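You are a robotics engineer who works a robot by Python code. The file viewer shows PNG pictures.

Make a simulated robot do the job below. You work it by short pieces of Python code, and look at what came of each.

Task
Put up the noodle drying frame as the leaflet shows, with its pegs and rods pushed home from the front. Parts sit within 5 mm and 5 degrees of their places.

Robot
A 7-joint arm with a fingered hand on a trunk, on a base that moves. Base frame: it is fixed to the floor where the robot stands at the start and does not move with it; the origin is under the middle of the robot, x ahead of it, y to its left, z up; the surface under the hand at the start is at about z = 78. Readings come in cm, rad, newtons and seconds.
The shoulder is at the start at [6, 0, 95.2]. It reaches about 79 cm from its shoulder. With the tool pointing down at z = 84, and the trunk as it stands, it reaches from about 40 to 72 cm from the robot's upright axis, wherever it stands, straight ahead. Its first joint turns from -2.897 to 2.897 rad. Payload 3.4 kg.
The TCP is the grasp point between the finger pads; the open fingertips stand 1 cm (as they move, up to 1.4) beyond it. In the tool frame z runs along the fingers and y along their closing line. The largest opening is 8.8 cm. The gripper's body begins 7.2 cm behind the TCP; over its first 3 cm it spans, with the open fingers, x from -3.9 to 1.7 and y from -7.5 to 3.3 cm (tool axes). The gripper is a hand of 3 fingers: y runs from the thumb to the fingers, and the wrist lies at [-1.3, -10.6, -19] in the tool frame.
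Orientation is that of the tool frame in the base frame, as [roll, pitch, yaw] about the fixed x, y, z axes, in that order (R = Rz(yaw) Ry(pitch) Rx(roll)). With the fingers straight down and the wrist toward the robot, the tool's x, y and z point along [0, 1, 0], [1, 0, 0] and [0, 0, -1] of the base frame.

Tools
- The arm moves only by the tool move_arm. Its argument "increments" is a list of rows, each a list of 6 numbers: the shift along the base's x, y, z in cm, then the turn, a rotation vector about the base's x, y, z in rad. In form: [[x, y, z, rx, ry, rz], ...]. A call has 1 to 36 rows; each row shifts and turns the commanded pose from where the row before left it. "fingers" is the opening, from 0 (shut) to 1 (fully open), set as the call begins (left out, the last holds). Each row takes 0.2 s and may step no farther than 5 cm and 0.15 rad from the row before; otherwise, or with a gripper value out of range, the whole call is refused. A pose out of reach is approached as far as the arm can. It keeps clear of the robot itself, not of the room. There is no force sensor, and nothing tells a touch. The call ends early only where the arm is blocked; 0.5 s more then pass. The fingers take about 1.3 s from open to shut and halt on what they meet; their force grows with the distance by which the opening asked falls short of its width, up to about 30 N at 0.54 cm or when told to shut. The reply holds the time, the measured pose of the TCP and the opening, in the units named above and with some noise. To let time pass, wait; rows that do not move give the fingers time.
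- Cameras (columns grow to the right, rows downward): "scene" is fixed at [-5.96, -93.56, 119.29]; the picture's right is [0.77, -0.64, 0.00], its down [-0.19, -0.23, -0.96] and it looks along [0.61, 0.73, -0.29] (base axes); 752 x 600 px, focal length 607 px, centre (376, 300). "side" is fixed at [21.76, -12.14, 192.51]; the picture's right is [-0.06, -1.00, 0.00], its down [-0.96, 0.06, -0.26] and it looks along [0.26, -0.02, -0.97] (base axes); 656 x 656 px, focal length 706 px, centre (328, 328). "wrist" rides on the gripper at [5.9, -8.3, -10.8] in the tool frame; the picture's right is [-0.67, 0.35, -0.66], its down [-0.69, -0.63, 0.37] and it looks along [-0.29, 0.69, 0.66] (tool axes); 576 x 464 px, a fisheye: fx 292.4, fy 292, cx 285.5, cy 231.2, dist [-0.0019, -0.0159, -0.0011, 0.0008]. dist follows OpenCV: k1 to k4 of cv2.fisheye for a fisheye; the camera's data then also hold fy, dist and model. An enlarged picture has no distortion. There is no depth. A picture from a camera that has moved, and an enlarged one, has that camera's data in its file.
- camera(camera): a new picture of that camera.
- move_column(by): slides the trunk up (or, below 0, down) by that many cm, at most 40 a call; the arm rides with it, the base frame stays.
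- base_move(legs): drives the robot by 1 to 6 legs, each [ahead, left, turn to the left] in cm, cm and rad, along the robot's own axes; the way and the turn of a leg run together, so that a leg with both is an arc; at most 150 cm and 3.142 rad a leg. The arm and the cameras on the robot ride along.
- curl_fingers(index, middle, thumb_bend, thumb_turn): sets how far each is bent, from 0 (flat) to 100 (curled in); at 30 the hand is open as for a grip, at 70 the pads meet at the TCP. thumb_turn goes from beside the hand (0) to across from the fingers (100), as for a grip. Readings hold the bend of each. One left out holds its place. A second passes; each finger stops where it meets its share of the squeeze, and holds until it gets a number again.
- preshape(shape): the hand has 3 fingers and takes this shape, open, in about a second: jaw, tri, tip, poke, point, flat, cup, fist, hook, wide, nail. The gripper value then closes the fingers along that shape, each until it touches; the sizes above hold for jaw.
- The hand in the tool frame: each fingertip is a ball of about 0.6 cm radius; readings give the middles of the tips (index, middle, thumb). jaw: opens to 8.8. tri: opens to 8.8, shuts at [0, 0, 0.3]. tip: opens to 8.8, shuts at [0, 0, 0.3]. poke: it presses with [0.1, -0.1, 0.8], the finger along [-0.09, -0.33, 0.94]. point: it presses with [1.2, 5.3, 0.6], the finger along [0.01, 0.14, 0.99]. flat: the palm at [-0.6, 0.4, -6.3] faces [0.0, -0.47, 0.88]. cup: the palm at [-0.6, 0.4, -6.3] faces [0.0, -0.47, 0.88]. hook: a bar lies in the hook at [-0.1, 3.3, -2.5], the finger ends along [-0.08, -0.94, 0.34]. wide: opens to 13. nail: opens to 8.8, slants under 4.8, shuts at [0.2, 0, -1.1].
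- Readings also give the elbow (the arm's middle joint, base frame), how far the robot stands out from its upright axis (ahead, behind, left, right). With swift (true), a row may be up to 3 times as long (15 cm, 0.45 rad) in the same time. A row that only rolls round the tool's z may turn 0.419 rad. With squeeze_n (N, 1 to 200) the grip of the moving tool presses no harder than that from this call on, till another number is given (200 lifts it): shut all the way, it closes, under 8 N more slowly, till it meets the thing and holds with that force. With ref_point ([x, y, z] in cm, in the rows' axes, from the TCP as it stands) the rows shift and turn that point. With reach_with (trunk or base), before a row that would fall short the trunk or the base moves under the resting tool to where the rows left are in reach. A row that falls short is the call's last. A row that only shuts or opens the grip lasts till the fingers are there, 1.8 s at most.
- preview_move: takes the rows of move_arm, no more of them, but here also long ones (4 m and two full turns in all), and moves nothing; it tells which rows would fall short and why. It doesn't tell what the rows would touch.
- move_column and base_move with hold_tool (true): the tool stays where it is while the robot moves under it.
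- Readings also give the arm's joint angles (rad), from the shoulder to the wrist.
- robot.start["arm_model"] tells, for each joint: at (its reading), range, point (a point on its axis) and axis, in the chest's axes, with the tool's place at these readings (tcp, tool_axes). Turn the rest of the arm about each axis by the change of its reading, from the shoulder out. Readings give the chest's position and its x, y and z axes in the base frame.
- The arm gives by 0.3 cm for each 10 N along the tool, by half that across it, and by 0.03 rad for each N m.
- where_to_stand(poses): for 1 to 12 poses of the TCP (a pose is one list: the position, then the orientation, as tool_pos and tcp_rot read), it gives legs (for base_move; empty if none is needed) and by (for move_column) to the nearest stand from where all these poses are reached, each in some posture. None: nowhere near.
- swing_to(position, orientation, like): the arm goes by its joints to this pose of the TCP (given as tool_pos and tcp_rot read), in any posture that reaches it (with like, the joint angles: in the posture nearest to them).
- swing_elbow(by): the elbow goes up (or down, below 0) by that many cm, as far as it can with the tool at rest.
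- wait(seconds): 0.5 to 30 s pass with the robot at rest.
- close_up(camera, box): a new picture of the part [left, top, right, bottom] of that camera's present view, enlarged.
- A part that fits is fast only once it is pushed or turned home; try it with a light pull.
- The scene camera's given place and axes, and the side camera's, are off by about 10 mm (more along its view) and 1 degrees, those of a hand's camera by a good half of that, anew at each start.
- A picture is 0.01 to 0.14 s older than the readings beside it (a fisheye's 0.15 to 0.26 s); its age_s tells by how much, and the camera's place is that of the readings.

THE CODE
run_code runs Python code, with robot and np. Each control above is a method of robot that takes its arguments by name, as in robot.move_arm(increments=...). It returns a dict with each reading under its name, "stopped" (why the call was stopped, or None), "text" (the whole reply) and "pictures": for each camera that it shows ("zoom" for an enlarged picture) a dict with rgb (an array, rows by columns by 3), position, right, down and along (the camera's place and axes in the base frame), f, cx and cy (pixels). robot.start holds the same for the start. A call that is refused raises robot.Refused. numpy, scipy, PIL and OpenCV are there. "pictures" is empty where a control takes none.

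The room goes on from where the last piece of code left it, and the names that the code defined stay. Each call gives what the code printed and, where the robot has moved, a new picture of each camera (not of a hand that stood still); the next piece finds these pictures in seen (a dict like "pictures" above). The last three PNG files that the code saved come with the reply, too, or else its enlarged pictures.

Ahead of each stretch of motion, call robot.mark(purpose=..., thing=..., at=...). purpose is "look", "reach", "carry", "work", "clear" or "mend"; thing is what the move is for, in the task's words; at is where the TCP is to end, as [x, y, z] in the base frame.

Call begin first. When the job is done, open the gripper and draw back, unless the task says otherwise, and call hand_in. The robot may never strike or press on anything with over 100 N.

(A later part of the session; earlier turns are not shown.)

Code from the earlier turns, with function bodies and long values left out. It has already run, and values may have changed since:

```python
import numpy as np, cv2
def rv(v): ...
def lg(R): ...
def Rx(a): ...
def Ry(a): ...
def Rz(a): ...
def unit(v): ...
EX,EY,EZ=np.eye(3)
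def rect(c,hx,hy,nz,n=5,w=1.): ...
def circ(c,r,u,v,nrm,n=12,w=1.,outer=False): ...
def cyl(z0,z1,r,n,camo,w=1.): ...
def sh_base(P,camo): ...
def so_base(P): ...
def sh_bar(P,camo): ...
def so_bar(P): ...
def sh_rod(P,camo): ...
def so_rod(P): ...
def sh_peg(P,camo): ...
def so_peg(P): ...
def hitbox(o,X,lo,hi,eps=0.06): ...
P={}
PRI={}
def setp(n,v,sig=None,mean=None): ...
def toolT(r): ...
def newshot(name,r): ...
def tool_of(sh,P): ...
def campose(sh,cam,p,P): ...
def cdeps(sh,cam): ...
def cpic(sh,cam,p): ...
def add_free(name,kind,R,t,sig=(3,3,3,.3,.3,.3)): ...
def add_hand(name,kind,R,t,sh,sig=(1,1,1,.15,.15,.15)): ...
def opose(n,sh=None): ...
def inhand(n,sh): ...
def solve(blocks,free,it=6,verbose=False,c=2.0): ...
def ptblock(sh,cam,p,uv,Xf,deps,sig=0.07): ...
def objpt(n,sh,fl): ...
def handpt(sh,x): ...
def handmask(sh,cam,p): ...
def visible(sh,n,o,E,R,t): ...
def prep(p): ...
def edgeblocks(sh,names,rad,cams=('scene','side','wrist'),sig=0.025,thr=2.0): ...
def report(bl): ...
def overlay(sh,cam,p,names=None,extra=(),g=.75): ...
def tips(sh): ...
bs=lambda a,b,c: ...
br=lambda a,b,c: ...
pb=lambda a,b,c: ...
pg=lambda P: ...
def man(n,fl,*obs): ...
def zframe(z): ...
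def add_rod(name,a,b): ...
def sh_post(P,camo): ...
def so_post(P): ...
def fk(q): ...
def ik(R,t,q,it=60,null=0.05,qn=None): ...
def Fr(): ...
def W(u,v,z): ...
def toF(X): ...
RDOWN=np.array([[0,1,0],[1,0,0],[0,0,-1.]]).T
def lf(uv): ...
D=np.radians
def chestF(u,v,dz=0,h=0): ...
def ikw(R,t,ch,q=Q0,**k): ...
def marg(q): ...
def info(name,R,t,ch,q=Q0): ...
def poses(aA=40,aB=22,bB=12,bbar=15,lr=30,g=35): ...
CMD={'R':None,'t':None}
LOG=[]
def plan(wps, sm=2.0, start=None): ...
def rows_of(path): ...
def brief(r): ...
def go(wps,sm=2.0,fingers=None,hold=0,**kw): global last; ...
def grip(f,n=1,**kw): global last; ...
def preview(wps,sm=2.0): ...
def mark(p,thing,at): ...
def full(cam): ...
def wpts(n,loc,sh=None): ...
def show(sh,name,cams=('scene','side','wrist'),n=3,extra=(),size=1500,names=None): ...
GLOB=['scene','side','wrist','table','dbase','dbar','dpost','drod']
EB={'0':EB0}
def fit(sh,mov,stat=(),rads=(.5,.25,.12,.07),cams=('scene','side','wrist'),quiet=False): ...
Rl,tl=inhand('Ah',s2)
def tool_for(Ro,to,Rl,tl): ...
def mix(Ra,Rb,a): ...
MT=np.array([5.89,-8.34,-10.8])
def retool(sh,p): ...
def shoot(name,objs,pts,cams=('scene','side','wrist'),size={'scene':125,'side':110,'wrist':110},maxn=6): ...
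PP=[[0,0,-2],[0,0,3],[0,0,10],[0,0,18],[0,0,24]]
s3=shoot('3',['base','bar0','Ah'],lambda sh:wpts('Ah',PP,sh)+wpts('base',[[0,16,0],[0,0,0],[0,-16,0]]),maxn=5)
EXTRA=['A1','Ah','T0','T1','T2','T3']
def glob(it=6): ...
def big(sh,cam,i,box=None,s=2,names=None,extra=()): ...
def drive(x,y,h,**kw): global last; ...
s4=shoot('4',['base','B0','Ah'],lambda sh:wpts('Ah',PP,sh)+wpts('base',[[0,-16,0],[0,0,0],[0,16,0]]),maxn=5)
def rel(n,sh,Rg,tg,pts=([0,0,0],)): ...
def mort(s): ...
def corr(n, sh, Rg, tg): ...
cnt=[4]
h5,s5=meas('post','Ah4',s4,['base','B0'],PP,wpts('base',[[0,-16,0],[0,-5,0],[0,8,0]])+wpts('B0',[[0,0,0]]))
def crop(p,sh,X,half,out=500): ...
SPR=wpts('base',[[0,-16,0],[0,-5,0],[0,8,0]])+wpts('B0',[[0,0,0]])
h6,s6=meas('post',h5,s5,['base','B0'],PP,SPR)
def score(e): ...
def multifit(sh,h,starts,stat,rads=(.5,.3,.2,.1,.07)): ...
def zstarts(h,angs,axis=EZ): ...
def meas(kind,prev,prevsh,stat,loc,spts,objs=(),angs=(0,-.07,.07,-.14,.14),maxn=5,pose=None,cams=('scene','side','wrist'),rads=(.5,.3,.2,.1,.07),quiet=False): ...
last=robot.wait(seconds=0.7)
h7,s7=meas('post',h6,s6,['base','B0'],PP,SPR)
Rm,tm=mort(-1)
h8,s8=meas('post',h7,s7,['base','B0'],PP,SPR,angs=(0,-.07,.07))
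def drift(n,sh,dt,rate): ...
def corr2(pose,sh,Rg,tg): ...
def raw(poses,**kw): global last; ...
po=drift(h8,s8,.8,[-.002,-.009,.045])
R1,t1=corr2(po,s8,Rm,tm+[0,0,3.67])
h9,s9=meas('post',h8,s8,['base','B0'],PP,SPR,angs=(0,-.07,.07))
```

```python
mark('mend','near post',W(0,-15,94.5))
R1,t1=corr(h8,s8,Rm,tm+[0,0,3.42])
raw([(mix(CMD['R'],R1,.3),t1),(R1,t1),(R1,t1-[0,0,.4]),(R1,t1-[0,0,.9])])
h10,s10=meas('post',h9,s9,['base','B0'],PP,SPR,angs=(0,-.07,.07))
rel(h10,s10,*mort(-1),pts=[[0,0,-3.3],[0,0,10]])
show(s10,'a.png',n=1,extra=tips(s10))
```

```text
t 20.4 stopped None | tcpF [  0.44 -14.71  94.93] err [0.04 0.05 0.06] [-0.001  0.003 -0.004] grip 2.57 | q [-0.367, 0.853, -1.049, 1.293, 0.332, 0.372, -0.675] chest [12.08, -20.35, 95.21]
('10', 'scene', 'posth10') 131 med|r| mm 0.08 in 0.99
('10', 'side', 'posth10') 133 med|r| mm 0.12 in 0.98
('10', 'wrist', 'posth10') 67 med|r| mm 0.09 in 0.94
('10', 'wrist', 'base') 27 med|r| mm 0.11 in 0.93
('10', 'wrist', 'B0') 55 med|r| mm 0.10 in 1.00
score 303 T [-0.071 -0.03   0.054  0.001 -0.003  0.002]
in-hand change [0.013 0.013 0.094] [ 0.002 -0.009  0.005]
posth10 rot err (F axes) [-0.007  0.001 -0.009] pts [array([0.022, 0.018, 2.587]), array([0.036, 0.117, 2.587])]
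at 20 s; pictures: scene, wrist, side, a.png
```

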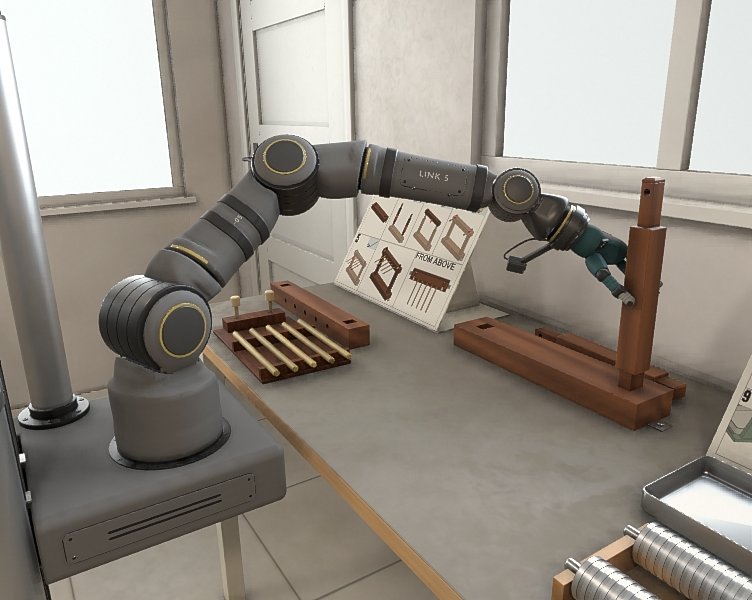

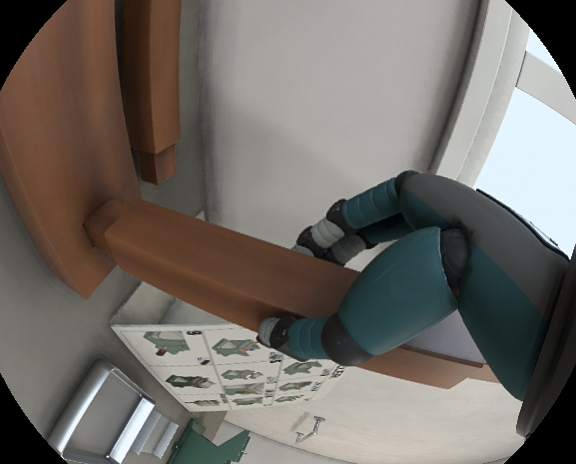

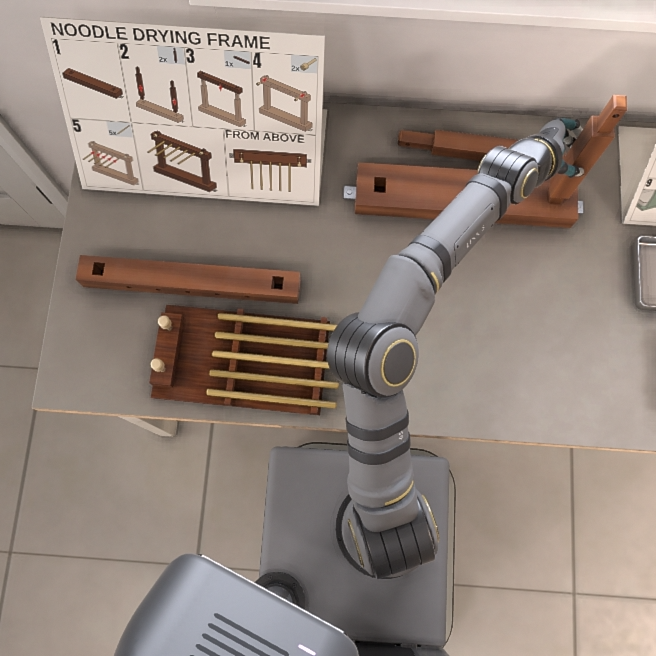

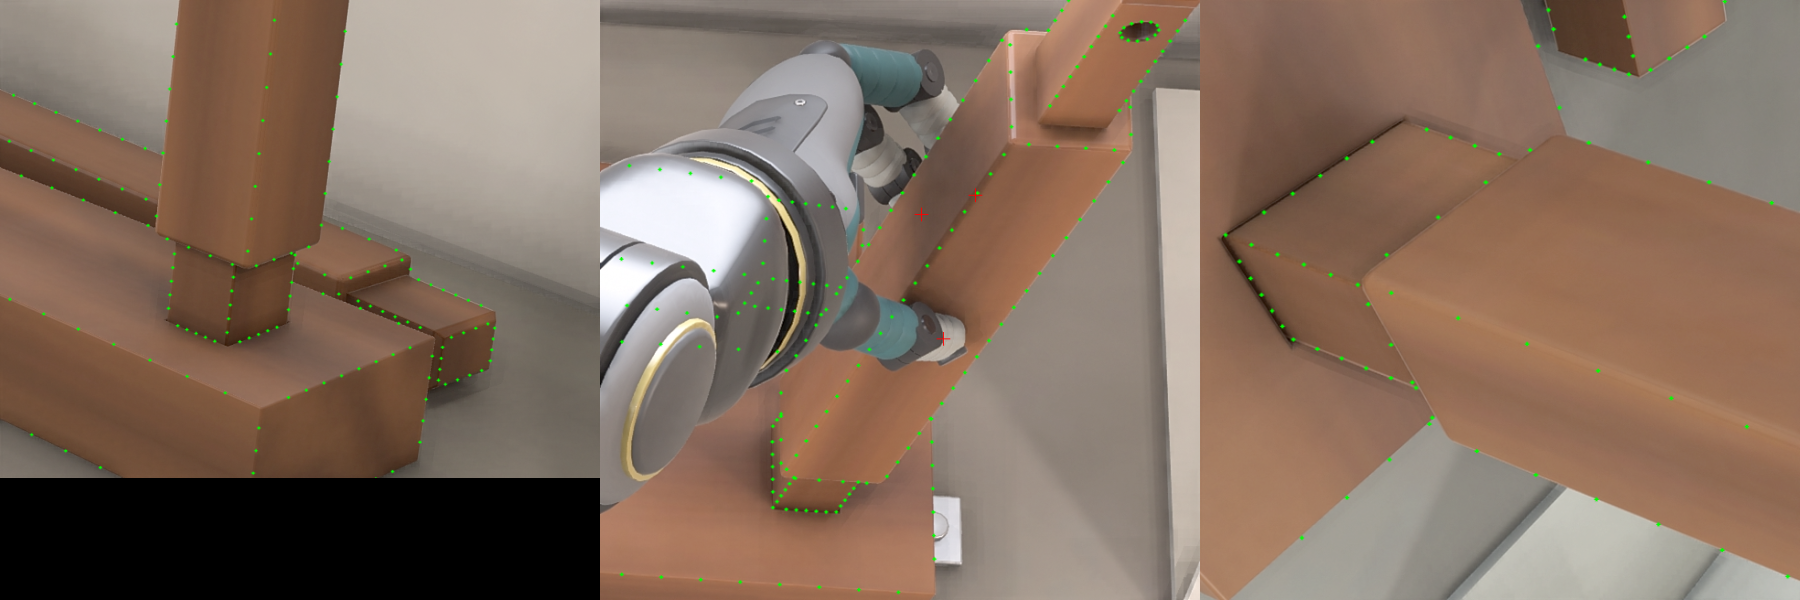

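```python
mark('work','near post',W(0,-15,92.2))
R1,t1=corr(h10,s10,Rm,tm+[0,0,0])
go([(R1,t1+[0,0,1.8],.6),(R1,t1-[0,0,.45],.6)],sm=1)
h11,s11=meas('post',h10,s10,['base','B0'],PP,SPR,angs=(0,),pose=(Rm,tm+[0,0,.1]))
rel(h11,s11,*mort(-1),pts=[[0,0,-3.3],[0,0,10],[0,0,26]])
show(s11,'a.png',n=1,extra=tips(s11))
```

```text
t 22.1 stopped None | tcpF [  0.24 -14.72  92.21] err [-0.11  0.17  0.37] [-0.007 -0.005 -0.005] grip 2.49 | q [-0.36, 0.874, -1.011, 1.346, 0.342, 0.29, -0.674] chest [12.03, -20.31, 95.23]
('11', 'scene', 'posth11') 129 med|r| mm 0.13 in 0.99
('11', 'side', 'posth11') 120 med|r| mm 0.10 in 0.98
('11', 'wrist', 'posth11') 53 med|r| mm 0.05 in 0.98
('11', 'wrist', 'base') 21 med|r| mm 0.04 in 1.00
('11', 'wrist', 'B0') 28 med|r| mm 0.10 in 0.96
score 264 T [-0.043  0.049  0.227  0.001 -0.001  0.   ]
in-hand change [-0.096 -0.012 -0.056] [0.012 0.006 0.003]
posth11 rot err (F axes) [ 0.002  0.001 -0.012] pts [array([ 0.013, -0.004,  0.033]), array([ 0.026, -0.029,  0.033]), array([ 0.041, -0.06 ,  0.033])]
at 22 s; pictures: scene, wrist, side, a.png
```

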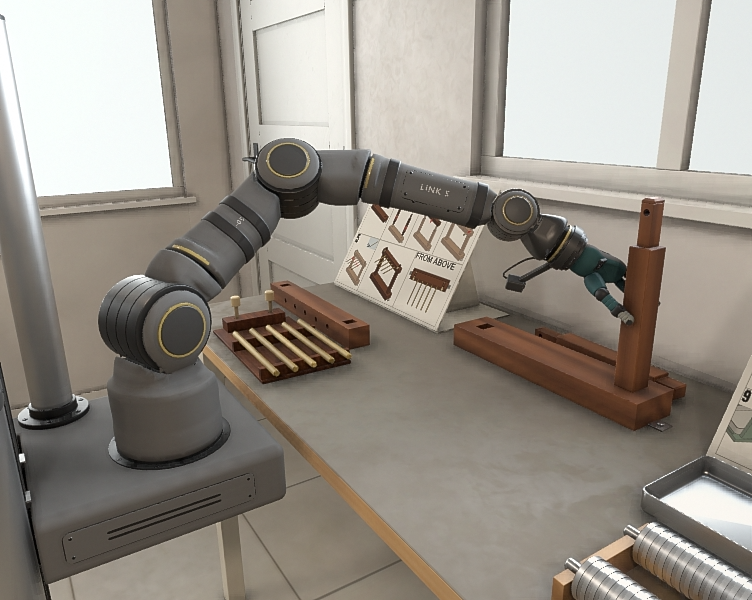

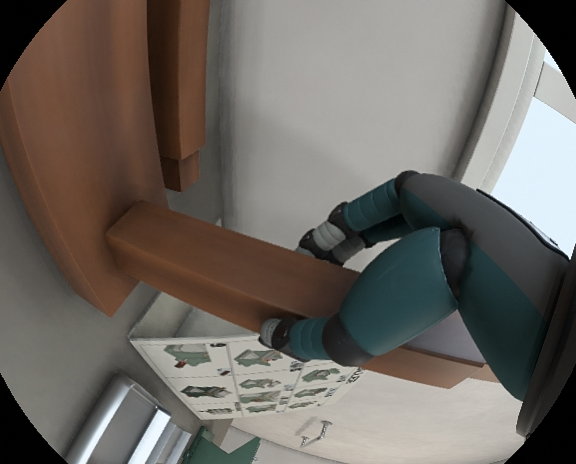

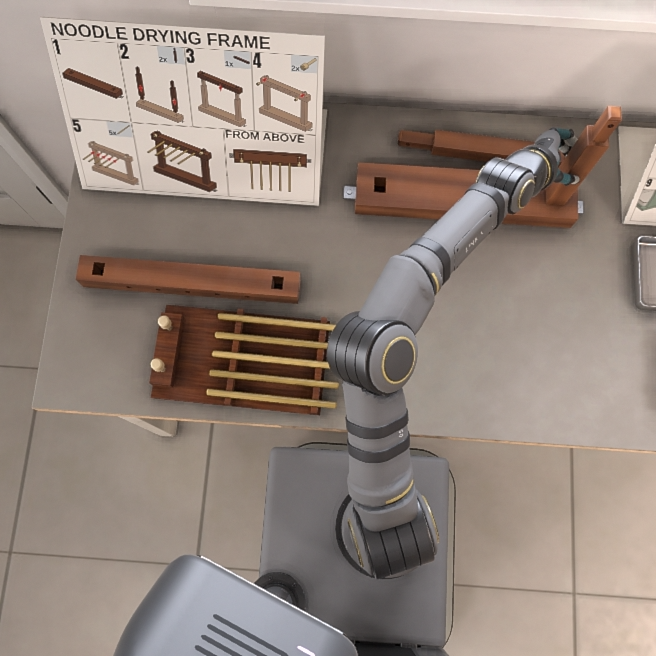

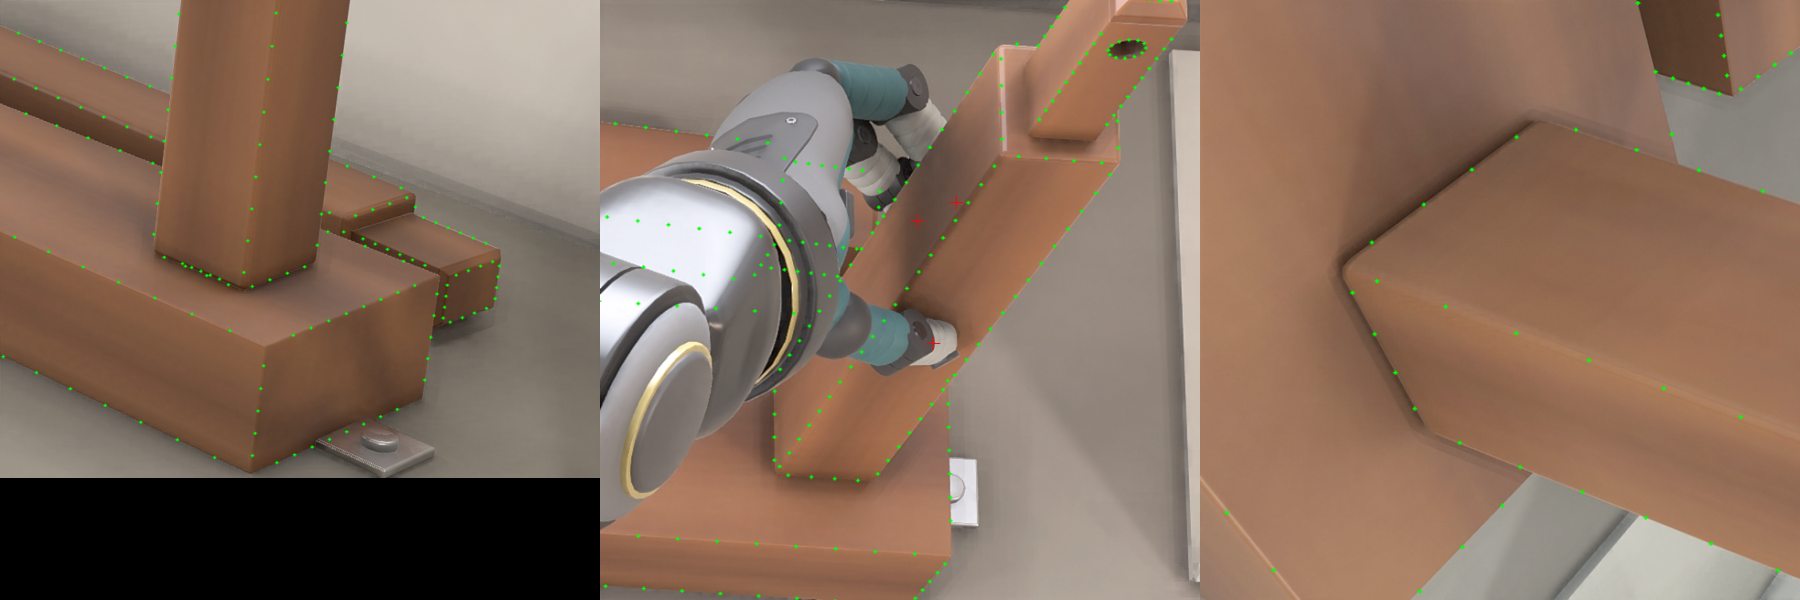

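```python
def addglob(sh,h):
    EB[sh['name']]=sh['e']+sh['es'];EXTRA.extend([x for x in(h,'T'+sh['name']) if x and x not in EXTRA])
for s,h in((s7,h7),(s9,h9),(s10,h10),(s11,h11)): addglob(s,h);PRI['T'+s['name']]=(np.zeros(6),np.array([.08]*3+[.003]*3))
C=glob(4)
for n in GLOB+['base','B0']: print(n,P[n],C[n])
add_free('A','post',*opose(h11,s11))
RB,tB=opose('B0')
def Bpose():
    RB,tB=opose('B0');R=Rz(P['B0'][2])@Ry(-D(10))@Rx(-D(22))@RDOWN;t=tB+RB@[0,0,10.3];t[2]=79.95;return R,t
RgB,tgB=Bpose();RF,tF=Fr()
R0,t0=CMD['R'],CMD['t']
wps=[(R0,t0+RF@[0,5.5,1.5],2.2),(mix(R0,RgB,.7),W(8.5,-5,90.5),3,.1),(RgB,tgB+RF@[-.3,.5,4.2],2,.1)]
print(robot.preview_move(increments=rows_of(plan(wps+[(RgB,tgB,2)])))['text'])
mark('clear','near post',wps[0][1])
raw([(R0,t0+[0,0,.2]),(R0,t0+[0,0,.4]),(R0,t0+[0,0,.4]),(R0,t0+[0,0,.4])],fingers=.6)
mark('reach','far post',tgB)
go(wps);print(last['fingertips'])
cnt[0]+=1
s12=shoot('12',['base','B0','A'],wpts('B0',PP)+wpts('A',[[0,0,2],[0,0,12],[0,0,24]])+wpts('base',[[0,16,0],[0,0,0]]),maxn=7)
fit(s12,['A'],['base','B0'],rads=(.2,.1,.07));rel('A',s12,*mort(-1),pts=[[0,0,0],[0,0,26]])
print('tool',toF(tool_of(s12,P)[1]),'cmd',toF(CMD['t']))
show(s12,'a.png',n=3,extra=tips(s12))
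```

```text
scene [0.583 1.437 0.08  0.007 0.014 0.008] [0.121 0.102 0.066 0.    0.001 0.001]
side [-0.596 -0.385  1.025 -0.     0.006  0.006] [0.118 0.089 0.128 0.001 0.001 0.001]
wrist [-0.583 -0.09   0.741  0.005 -0.004  0.008] [0.044 0.051 0.062 0.001 0.001 0.001]
table [77.949] [0.052]
dbase [ 7.98  37.96   3.964 15.003  2.853  2.081] [0.013 0.049 0.007 0.02  0.023 0.016]
dbar [ 4.396 36.994  3.999  2.248  1.897  5.001  2.025  0.501] [0.009 0.052 0.008 0.018 0.018 0.009 0.009 0.005]
dpost [ 3.38  19.982  2.795  1.987  3.312  2.157  1.76   6.291  4.499  0.445  3.115  0.033] [0.021 0.035 0.009 0.01  0.017 0.007 0.007 0.017 0.017 0.006 0.021 0.01 ]
drod [ 0.496 20.972] [0.002 0.03 ]
base [ 73.052 -39.602  -0.127] [0.078 0.051 0.001]
B0 [ 79.989 -54.724  -0.196  -0.002  -0.025] [0.08  0.066 0.001 0.016 0.003]
every row is in reach
fingertips at the last pose, as now bent (base frame): [[83.7, -44.7, 79.8], [83.4, -45.8, 80.4], [79.6, -44.3, 79.4]]
t 23.5 stopped None | tcpF [  0.07 -14.85  92.14] err [-0.27  0.02 -0.1 ] [-0.004 -0.002 -0.004] grip 5.34 | q [-0.354, 0.871, -1.007, 1.344, 0.34, 0.293, -0.675] chest [12.07, -20.35, 95.21]
t 26.3 stopped None | tcpF [ 9.02 -3.41 84.28] err [-0.19 -0.04  0.13] [-0.003 -0.002  0.002] grip 5.34 | q [-0.229, 1.08, -0.808, 0.983, 0.675, 0.424, -0.443] chest [12.14, -20.24, 95.29]
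[[0.49, 3.18, 0.37], [-0.89, 3.23, 0.31], [0.08, -3.35, 0.14]]
('12', 'scene', 'A') 134 med|r| mm 0.10 in 0.99
('12', 'side', 'A') 130 med|r| mm 0.16 in 0.97
('12', 'wrist', 'base') 9 med|r| mm 0.05 in 1.00
('12', 'wrist', 'B0') 114 med|r| mm 0.13 in 0.96
T [-0.046 -0.01   0.058 -0.005  0.     0.003]
A posF [  0.027 -15.009  81.959] sd [0.022 0.015 0.012 0.001 0.001 0.006]
A rot err (F axes) [ 0.001  0.    -0.018] pts [array([ 0.027, -0.005,  0.046]), array([ 0.036, -0.031,  0.046])]
tool [ 9.077 -3.31  84.234] cmd [ 9.205 -3.34  84.15 ]
at 26 s; pictures: scene, wrist, side, a.png
```

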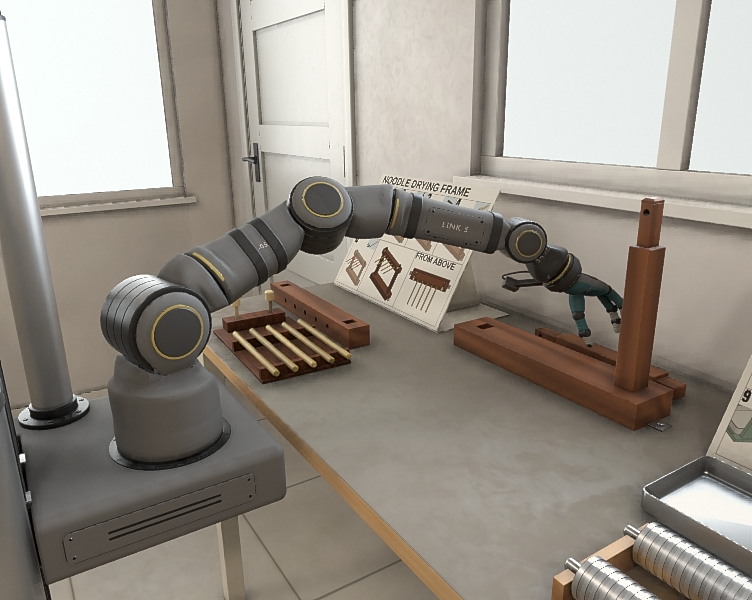

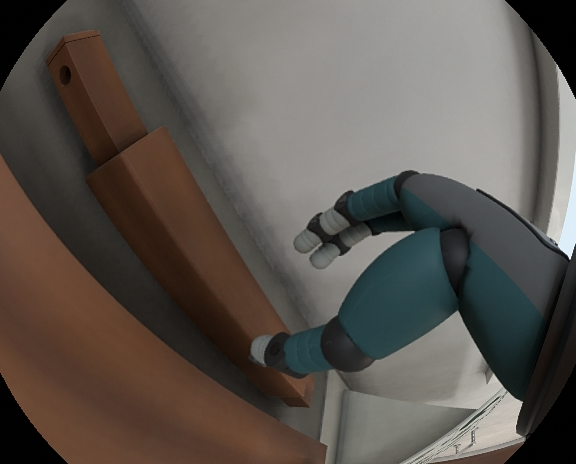

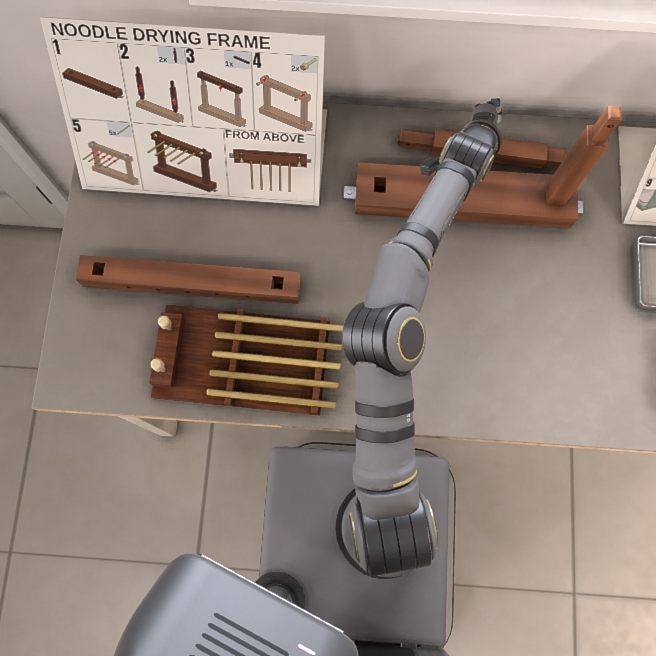

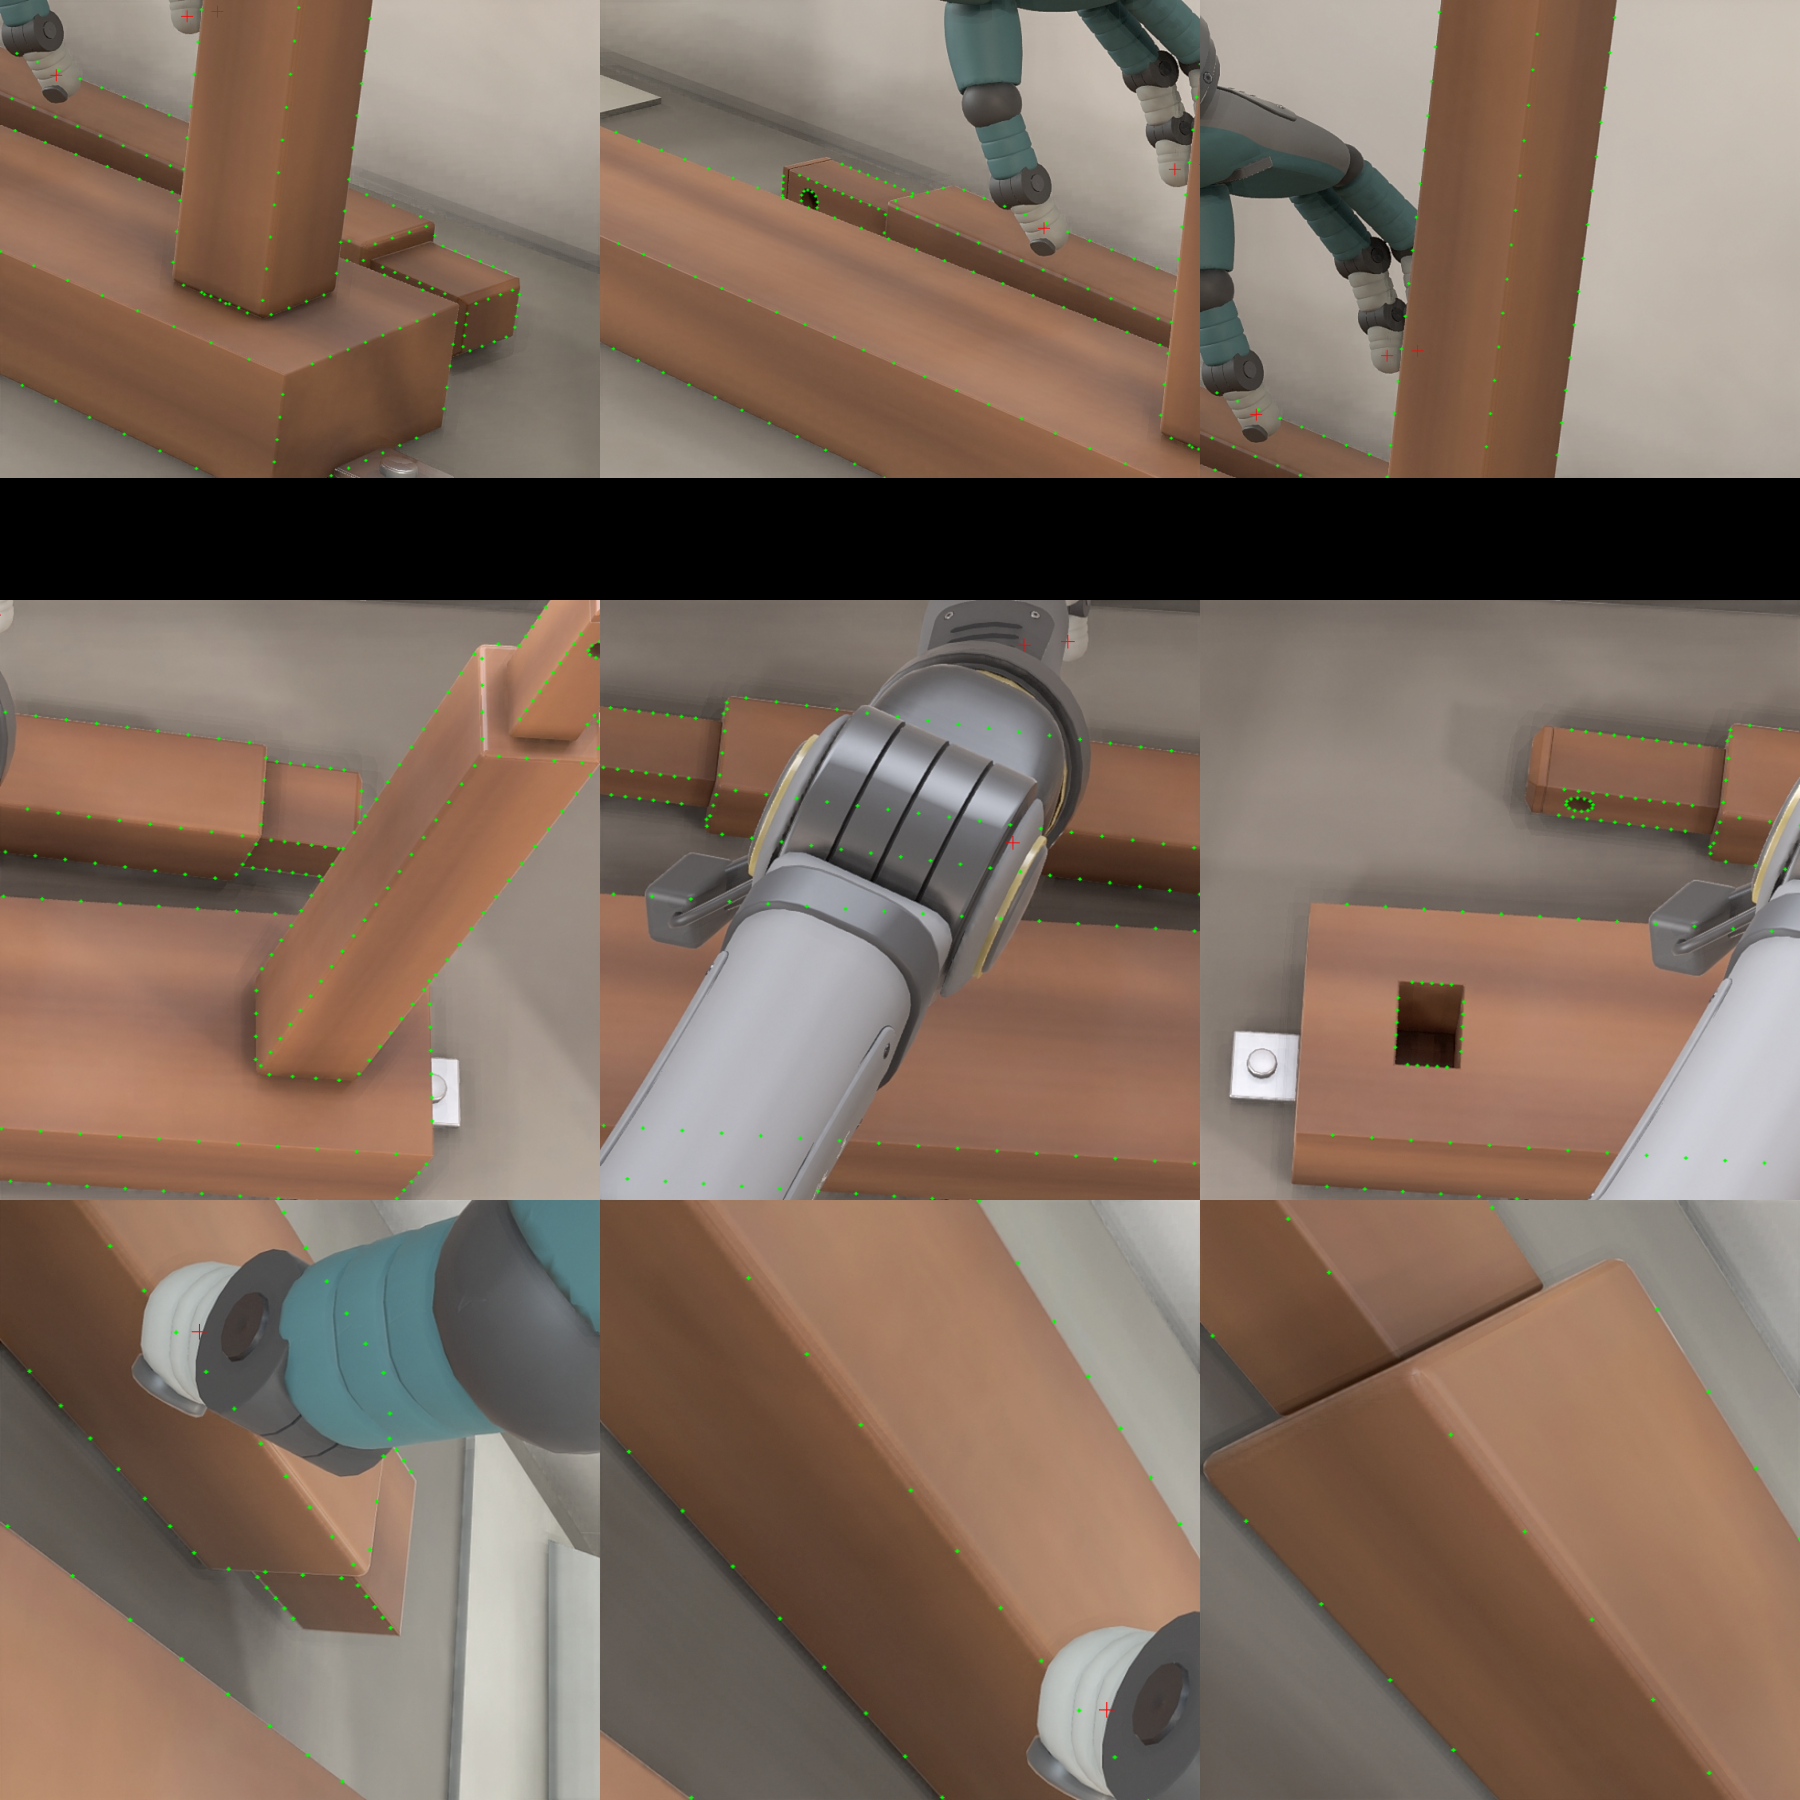

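```python
RgB,tgB=Bpose()
off=CMD['t']-tool_of(s12,P)[1]
print(toF(s12['full']['wrist']['position']))
go([(RgB,tgB+off+RgB@[0,.1,0],1.3)])
grip(0,squeeze_n=14)
h13,s13=meas('post',None,None,['base'],PP,wpts('base',[[0,-16,0],[0,0,0]]),objs=['A'],angs=(0,),pose=opose('B0'))
R,t=opose(h13,s13);print(t-opose('B0')[1],lg(R@opose('B0')[0].T))
Rl,tl=inhand(h13,s13);Rm,tm=mort(1)
R2,t2=corr(h13,s13,Rm,tm+[0,0,4.8]);R0,t0=CMD['R'],CMD['t'];RF,tF=Fr()
wps=[(R0,t0+[0,0,3],1.5),(mix(R0,R2,.25),W(8,0,92),3,.11),(mix(R0,R2,.85),W(2,12,100),3,.11),(R2,t2,1.5,.08)]
preview(wps)
for R,t in plan(wps): print(toF(t).round(1),toF(t+R@(tl+Rl@[0,0,-3.3])).round(1),toF(t+R@(tl+Rl@[0,0,26.3])).round(1),'cam',toF(t+R@MT).round(0),'wr',toF(t+R@[-1.3,-10.6,-19]).round(0))
show(s13,'a.png',n=2,extra=tips(s13))
```

```text
[ 0.201  6.833 90.4  ]
t 27.9 stopped None | tcpF [ 9.66 -3.93 79.91] err [-0.08 -0.04  0.03] [-0.002 -0.002  0.002] grip 5.34 | q [-0.187, 1.171, -0.763, 0.942, 0.688, 0.358, -0.436] chest [12.14, -20.25, 95.29]
t 29.6 stopped None | tcpF [ 9.64 -3.93 79.89] err [-0.1  -0.04  0.01] [-0.002 -0.002  0.002] grip 2.86 | q [-0.187, 1.171, -0.763, 0.942, 0.686, 0.358, -0.436] chest [12.14, -20.25, 95.29]
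tips [[0.48, 1.69, 0.31], [-0.88, 1.81, 0.29], [-0.02, -2.51, 0.19]] bend [60.0, 59.0, 55.0, 100.0]
('13', 'scene', 'posth13') 92 med|r| mm 0.17 in 0.92
('13', 'side', 'posth13') 123 med|r| mm 0.11 in 0.97
('13', 'wrist', 'posth13') 95 med|r| mm 0.09 in 0.98
('13', 'wrist', 'base') 11 med|r| mm 0.12 in 1.00
score 270 T [-0.013  0.042 -0.023 -0.001 -0.005  0.006]
[-0.076  0.017  0.013] [0.002 0.009 0.003]
20 rows
every row is in reach
fingertips at the last pose, as now bent (base frame): [[77.0, -25.0, 97.5], [76.9, -25.6, 96.2], [72.9, -24.2, 97.1]]
[ 9.7 -3.9 79.9] [  8.4 -17.4  79.6] [10.6 12.1 79.6] cam [ 1.  6. 86.] wr [-3.  3. 96.]
[ 9.7 -3.9 80.3] [  8.4 -17.4  80. ] [10.6 12.1 80. ] cam [ 1.  6. 87.] wr [-3.  3. 96.]
[ 9.7 -3.9 81.3] [  8.4 -17.4  81. ] [10.6 12.1 81.1] cam [ 1.  6. 88.] wr [-3.  3. 97.]
[ 9.6 -3.6 83. ] [  8.3 -17.2  82.4] [10.5 12.3 83.1] cam [ 1.  6. 89.] wr [-4.  3. 99.]
[ 9.3 -2.9 85.1] [  8.  -16.4  83.5] [10.1 13.  86.3] cam [ 0.  7. 92.] wr [ -4.   2. 102.]
[ 8.9 -1.9 87.5] [  7.6 -15.2  84.6] [ 9.6 13.8 90.4] cam [-0.  7. 96.] wr [ -4.   2. 104.]
[ 8.4 -0.9 89.9] [  7.2 -13.8  85.6] [ 9.  14.4 94.4] cam [-1.  7. 99.] wr [ -5.   1. 107.]
[ 7.9  0.2 91.8] [  6.8 -12.1  86.2] [ 8.4 15.  97.9] cam [ -1.   7. 101.] wr [ -6.   0. 109.]
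[ 7.2  1.5 93. ] [  6.2 -10.2  86.1] [  7.7  15.6 100.6] cam [ -2.   7. 103.] wr [ -6.  -1. 110.]
[ 6.6  2.8 93.9] [ 5.6 -8.1 85.8] [  7.   16.  102.9] cam [ -3.   7. 105.] wr [ -7.  -1. 111.]
[ 5.9  4.2 94.8] [ 5.  -5.9 85.6] [  6.3  16.4 105.1] cam [ -3.   7. 106.] wr [ -8.  -2. 111.]
[ 5.3  5.5 95.7] [ 4.4 -3.5 85.5] [  5.5  16.5 107.2] cam [ -4.   8. 107.] wr [ -8.  -2. 111.]
[ 4.6  6.8 96.5] [ 3.8 -1.1 85.5] [  4.8  16.6 109.2] cam [ -5.   8. 108.] wr [ -9.  -2. 111.]
[ 3.9  8.2 97.4] [ 3.2  1.4 85.6] [  4.   16.6 111.1] cam [ -5.   8. 109.] wr [-10.  -2. 111.]
[ 3.3  9.5 98.3] [ 2.6  4.  85.9] [  3.3  16.4 112.7] cam [ -6.   8. 110.] wr [-10.  -2. 111.]
[ 2.6 10.8 99.2] [ 2.   6.6 86.2] [  2.6  16.2 114.2] cam [ -7.   8. 110.] wr [-11.  -2. 110.]
[ 2.  12.  99.5] [ 1.4  9.1 86.2] [  1.9  15.9 115. ] cam [ -7.   8. 110.] wr [-11.  -2. 109.]
[ 1.4 13.  99. ] [ 0.9 11.2 85.5] [  1.3  15.6 114.8] cam [ -8.   8. 109.] wr [-12.  -2. 107.]
[ 0.9 13.9 98.1] [ 0.4 13.1 84.5] [  0.7  15.3 114. ] cam [ -9.   8. 108.] wr [-12.  -2. 105.]
[ 0.5 14.5 97.4] [ 0.  14.4 83.8] [  0.3  15.1 113.4] cam [ -9.   8. 107.] wr [-13.  -2. 104.]
[ 0.3 14.7 97.1] [-0.1 15.  83.5] [  0.1  15.  113.1] cam [ -9.   8. 107.] wr [-13.  -1. 103.]
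at 30 s; pictures: scene, wrist, side, a.png
```

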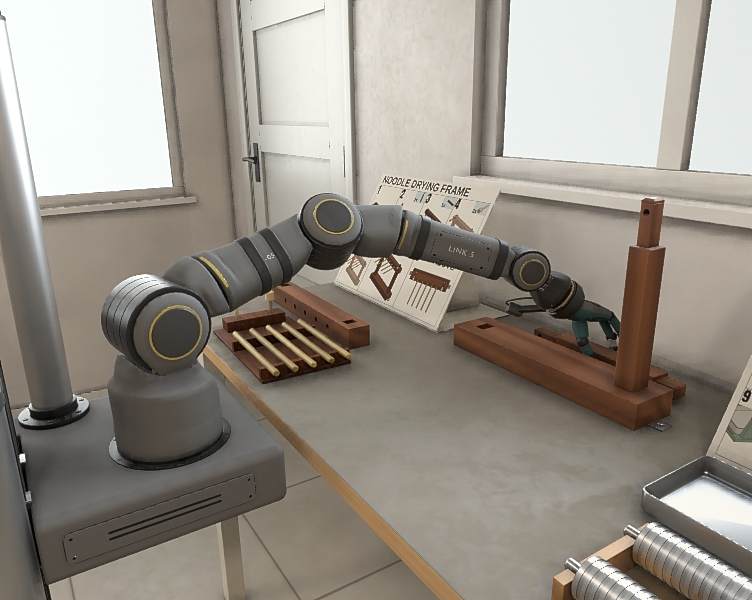

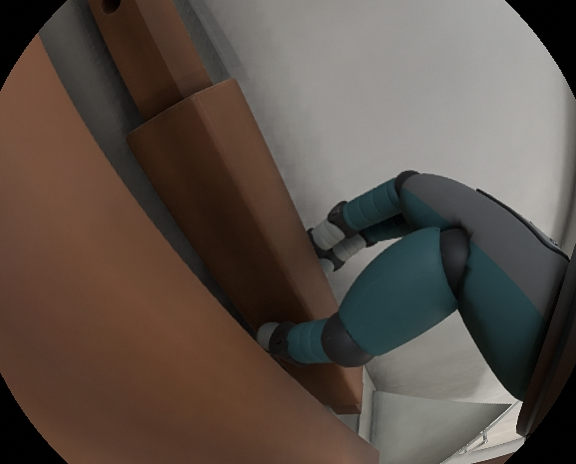

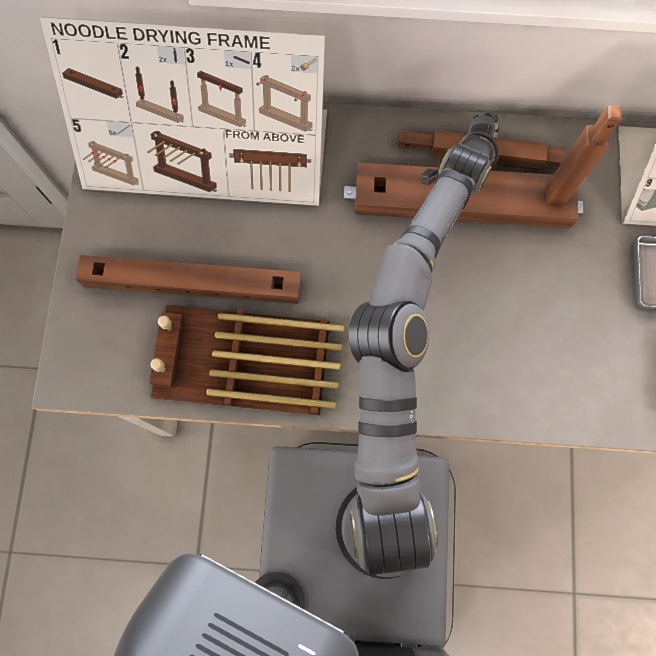

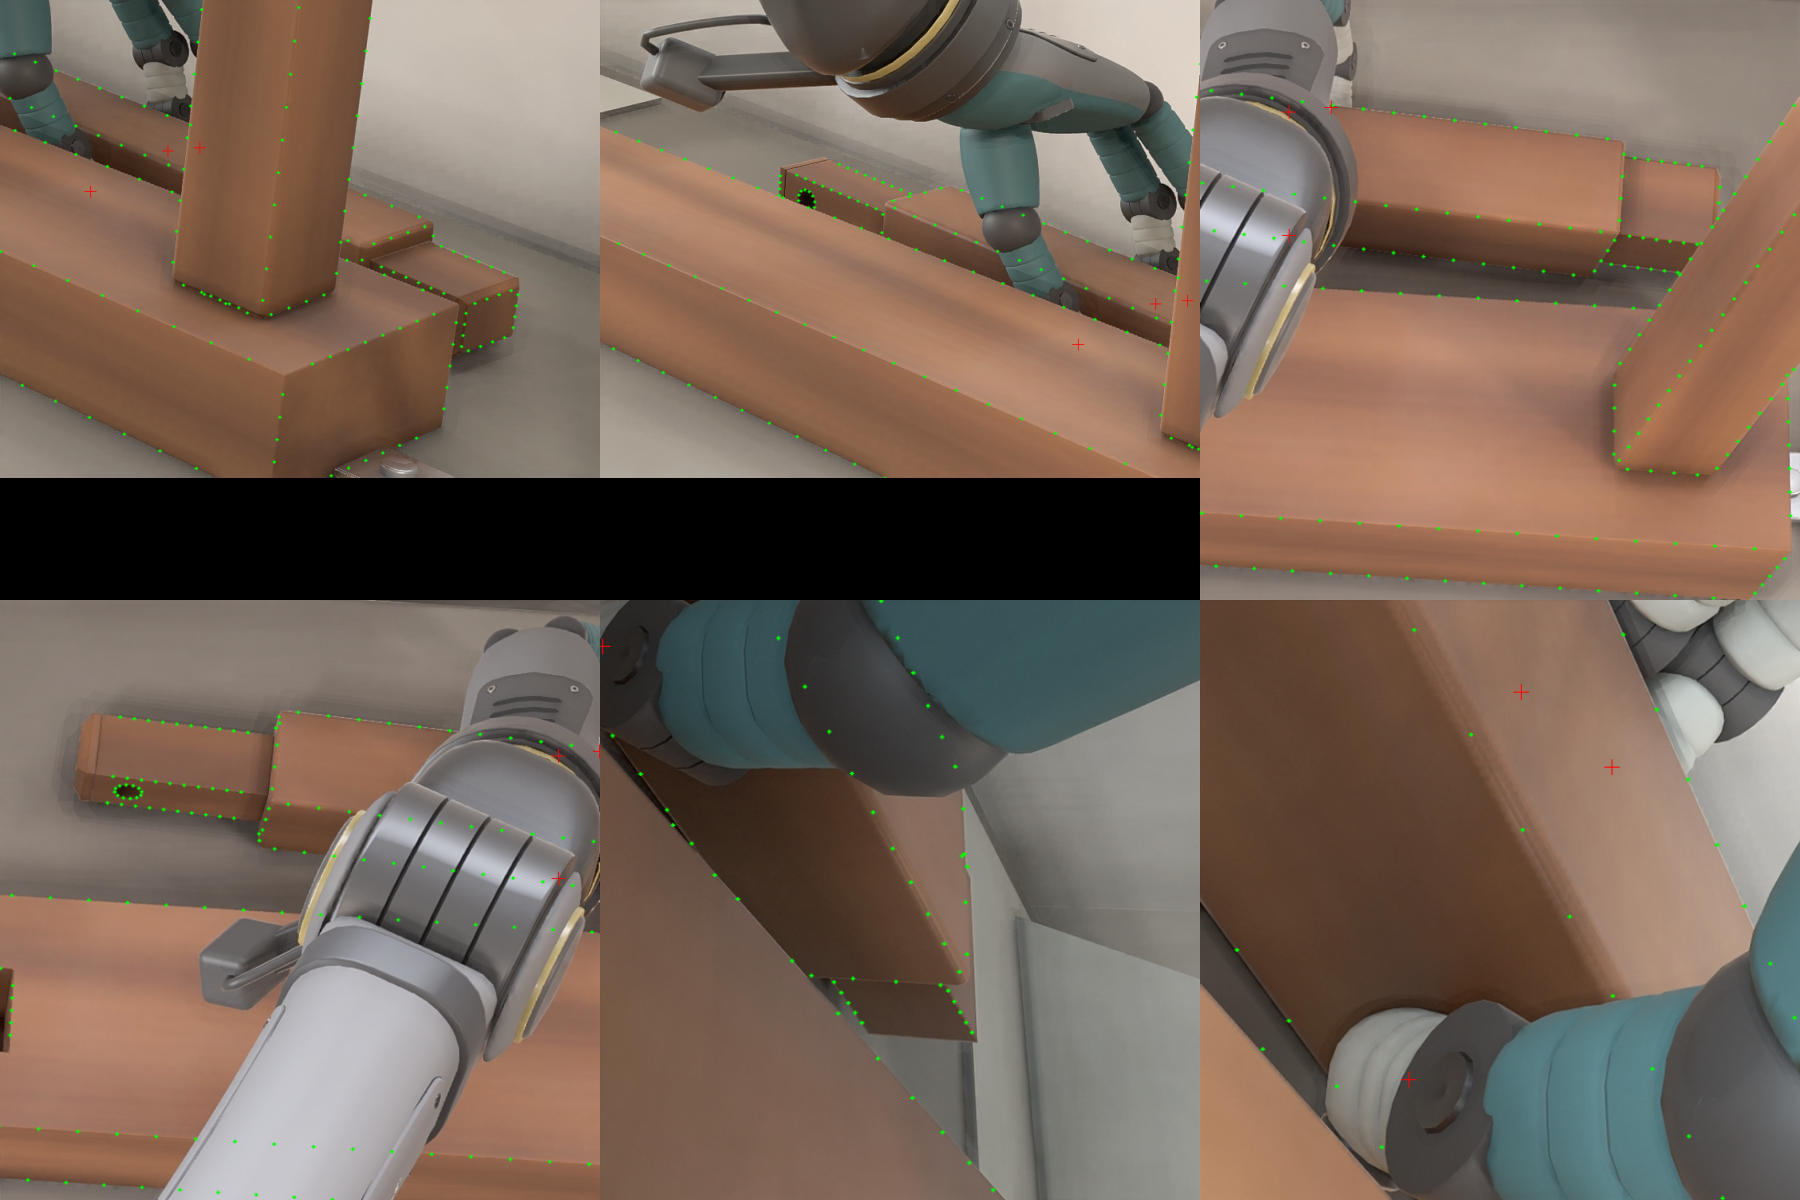

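```python
mark('carry','far post',W(0,15,92.3))
go(wps,hold=1);print(last['fingertips'],last['bend'])
SPL=wpts('base',[[0,15,0],[3,5,0],[-3,18,0]])
h14,s14=meas('post',h13,s13,['base'],PP,SPL,objs=['A'])
rel(h14,s14,*mort(1),pts=[[0,0,-3.3],[0,0,10]])
show(s14,'a.png',n=2,extra=tips(s14))
```

```text
t 34.1 stopped None | tcpF [ 0.27 14.78 97.16] err [-0.06  0.05  0.04] [-0.004  0.002 -0.003] grip 2.65 | q [0.161, 0.572, -0.169, 1.515, 1.621, 0.998, -0.651] chest [12.2, -20.2, 95.32]
[[0.37, 1.71, 0.2], [-1.01, 1.79, 0.29], [-0.04, -2.53, 0.25]] [60.0, 59.0, 55.0, 100.0]
('14', 'scene', 'posth14') 141 med|r| mm 0.20 in 0.95
('14', 'side', 'posth14') 66 med|r| mm 0.17 in 0.92
('14', 'wrist', 'posth14') 89 med|r| mm 0.18 in 0.84
('14', 'wrist', 'base') 52 med|r| mm 0.21 in 1.00
score 227 T [-0.022 -0.097  0.027 -0.003 -0.003  0.001]
in-hand change [ 0.009 -0.152  0.197] [-0.045  0.019  0.034]
posth14 rot err (F axes) [ 0.017  0.017 -0.05 ] pts [array([-0.326,  0.152,  4.85 ]), array([-0.103, -0.074,  4.846])]
at 34 s; pictures: scene, wrist, side, a.png
```

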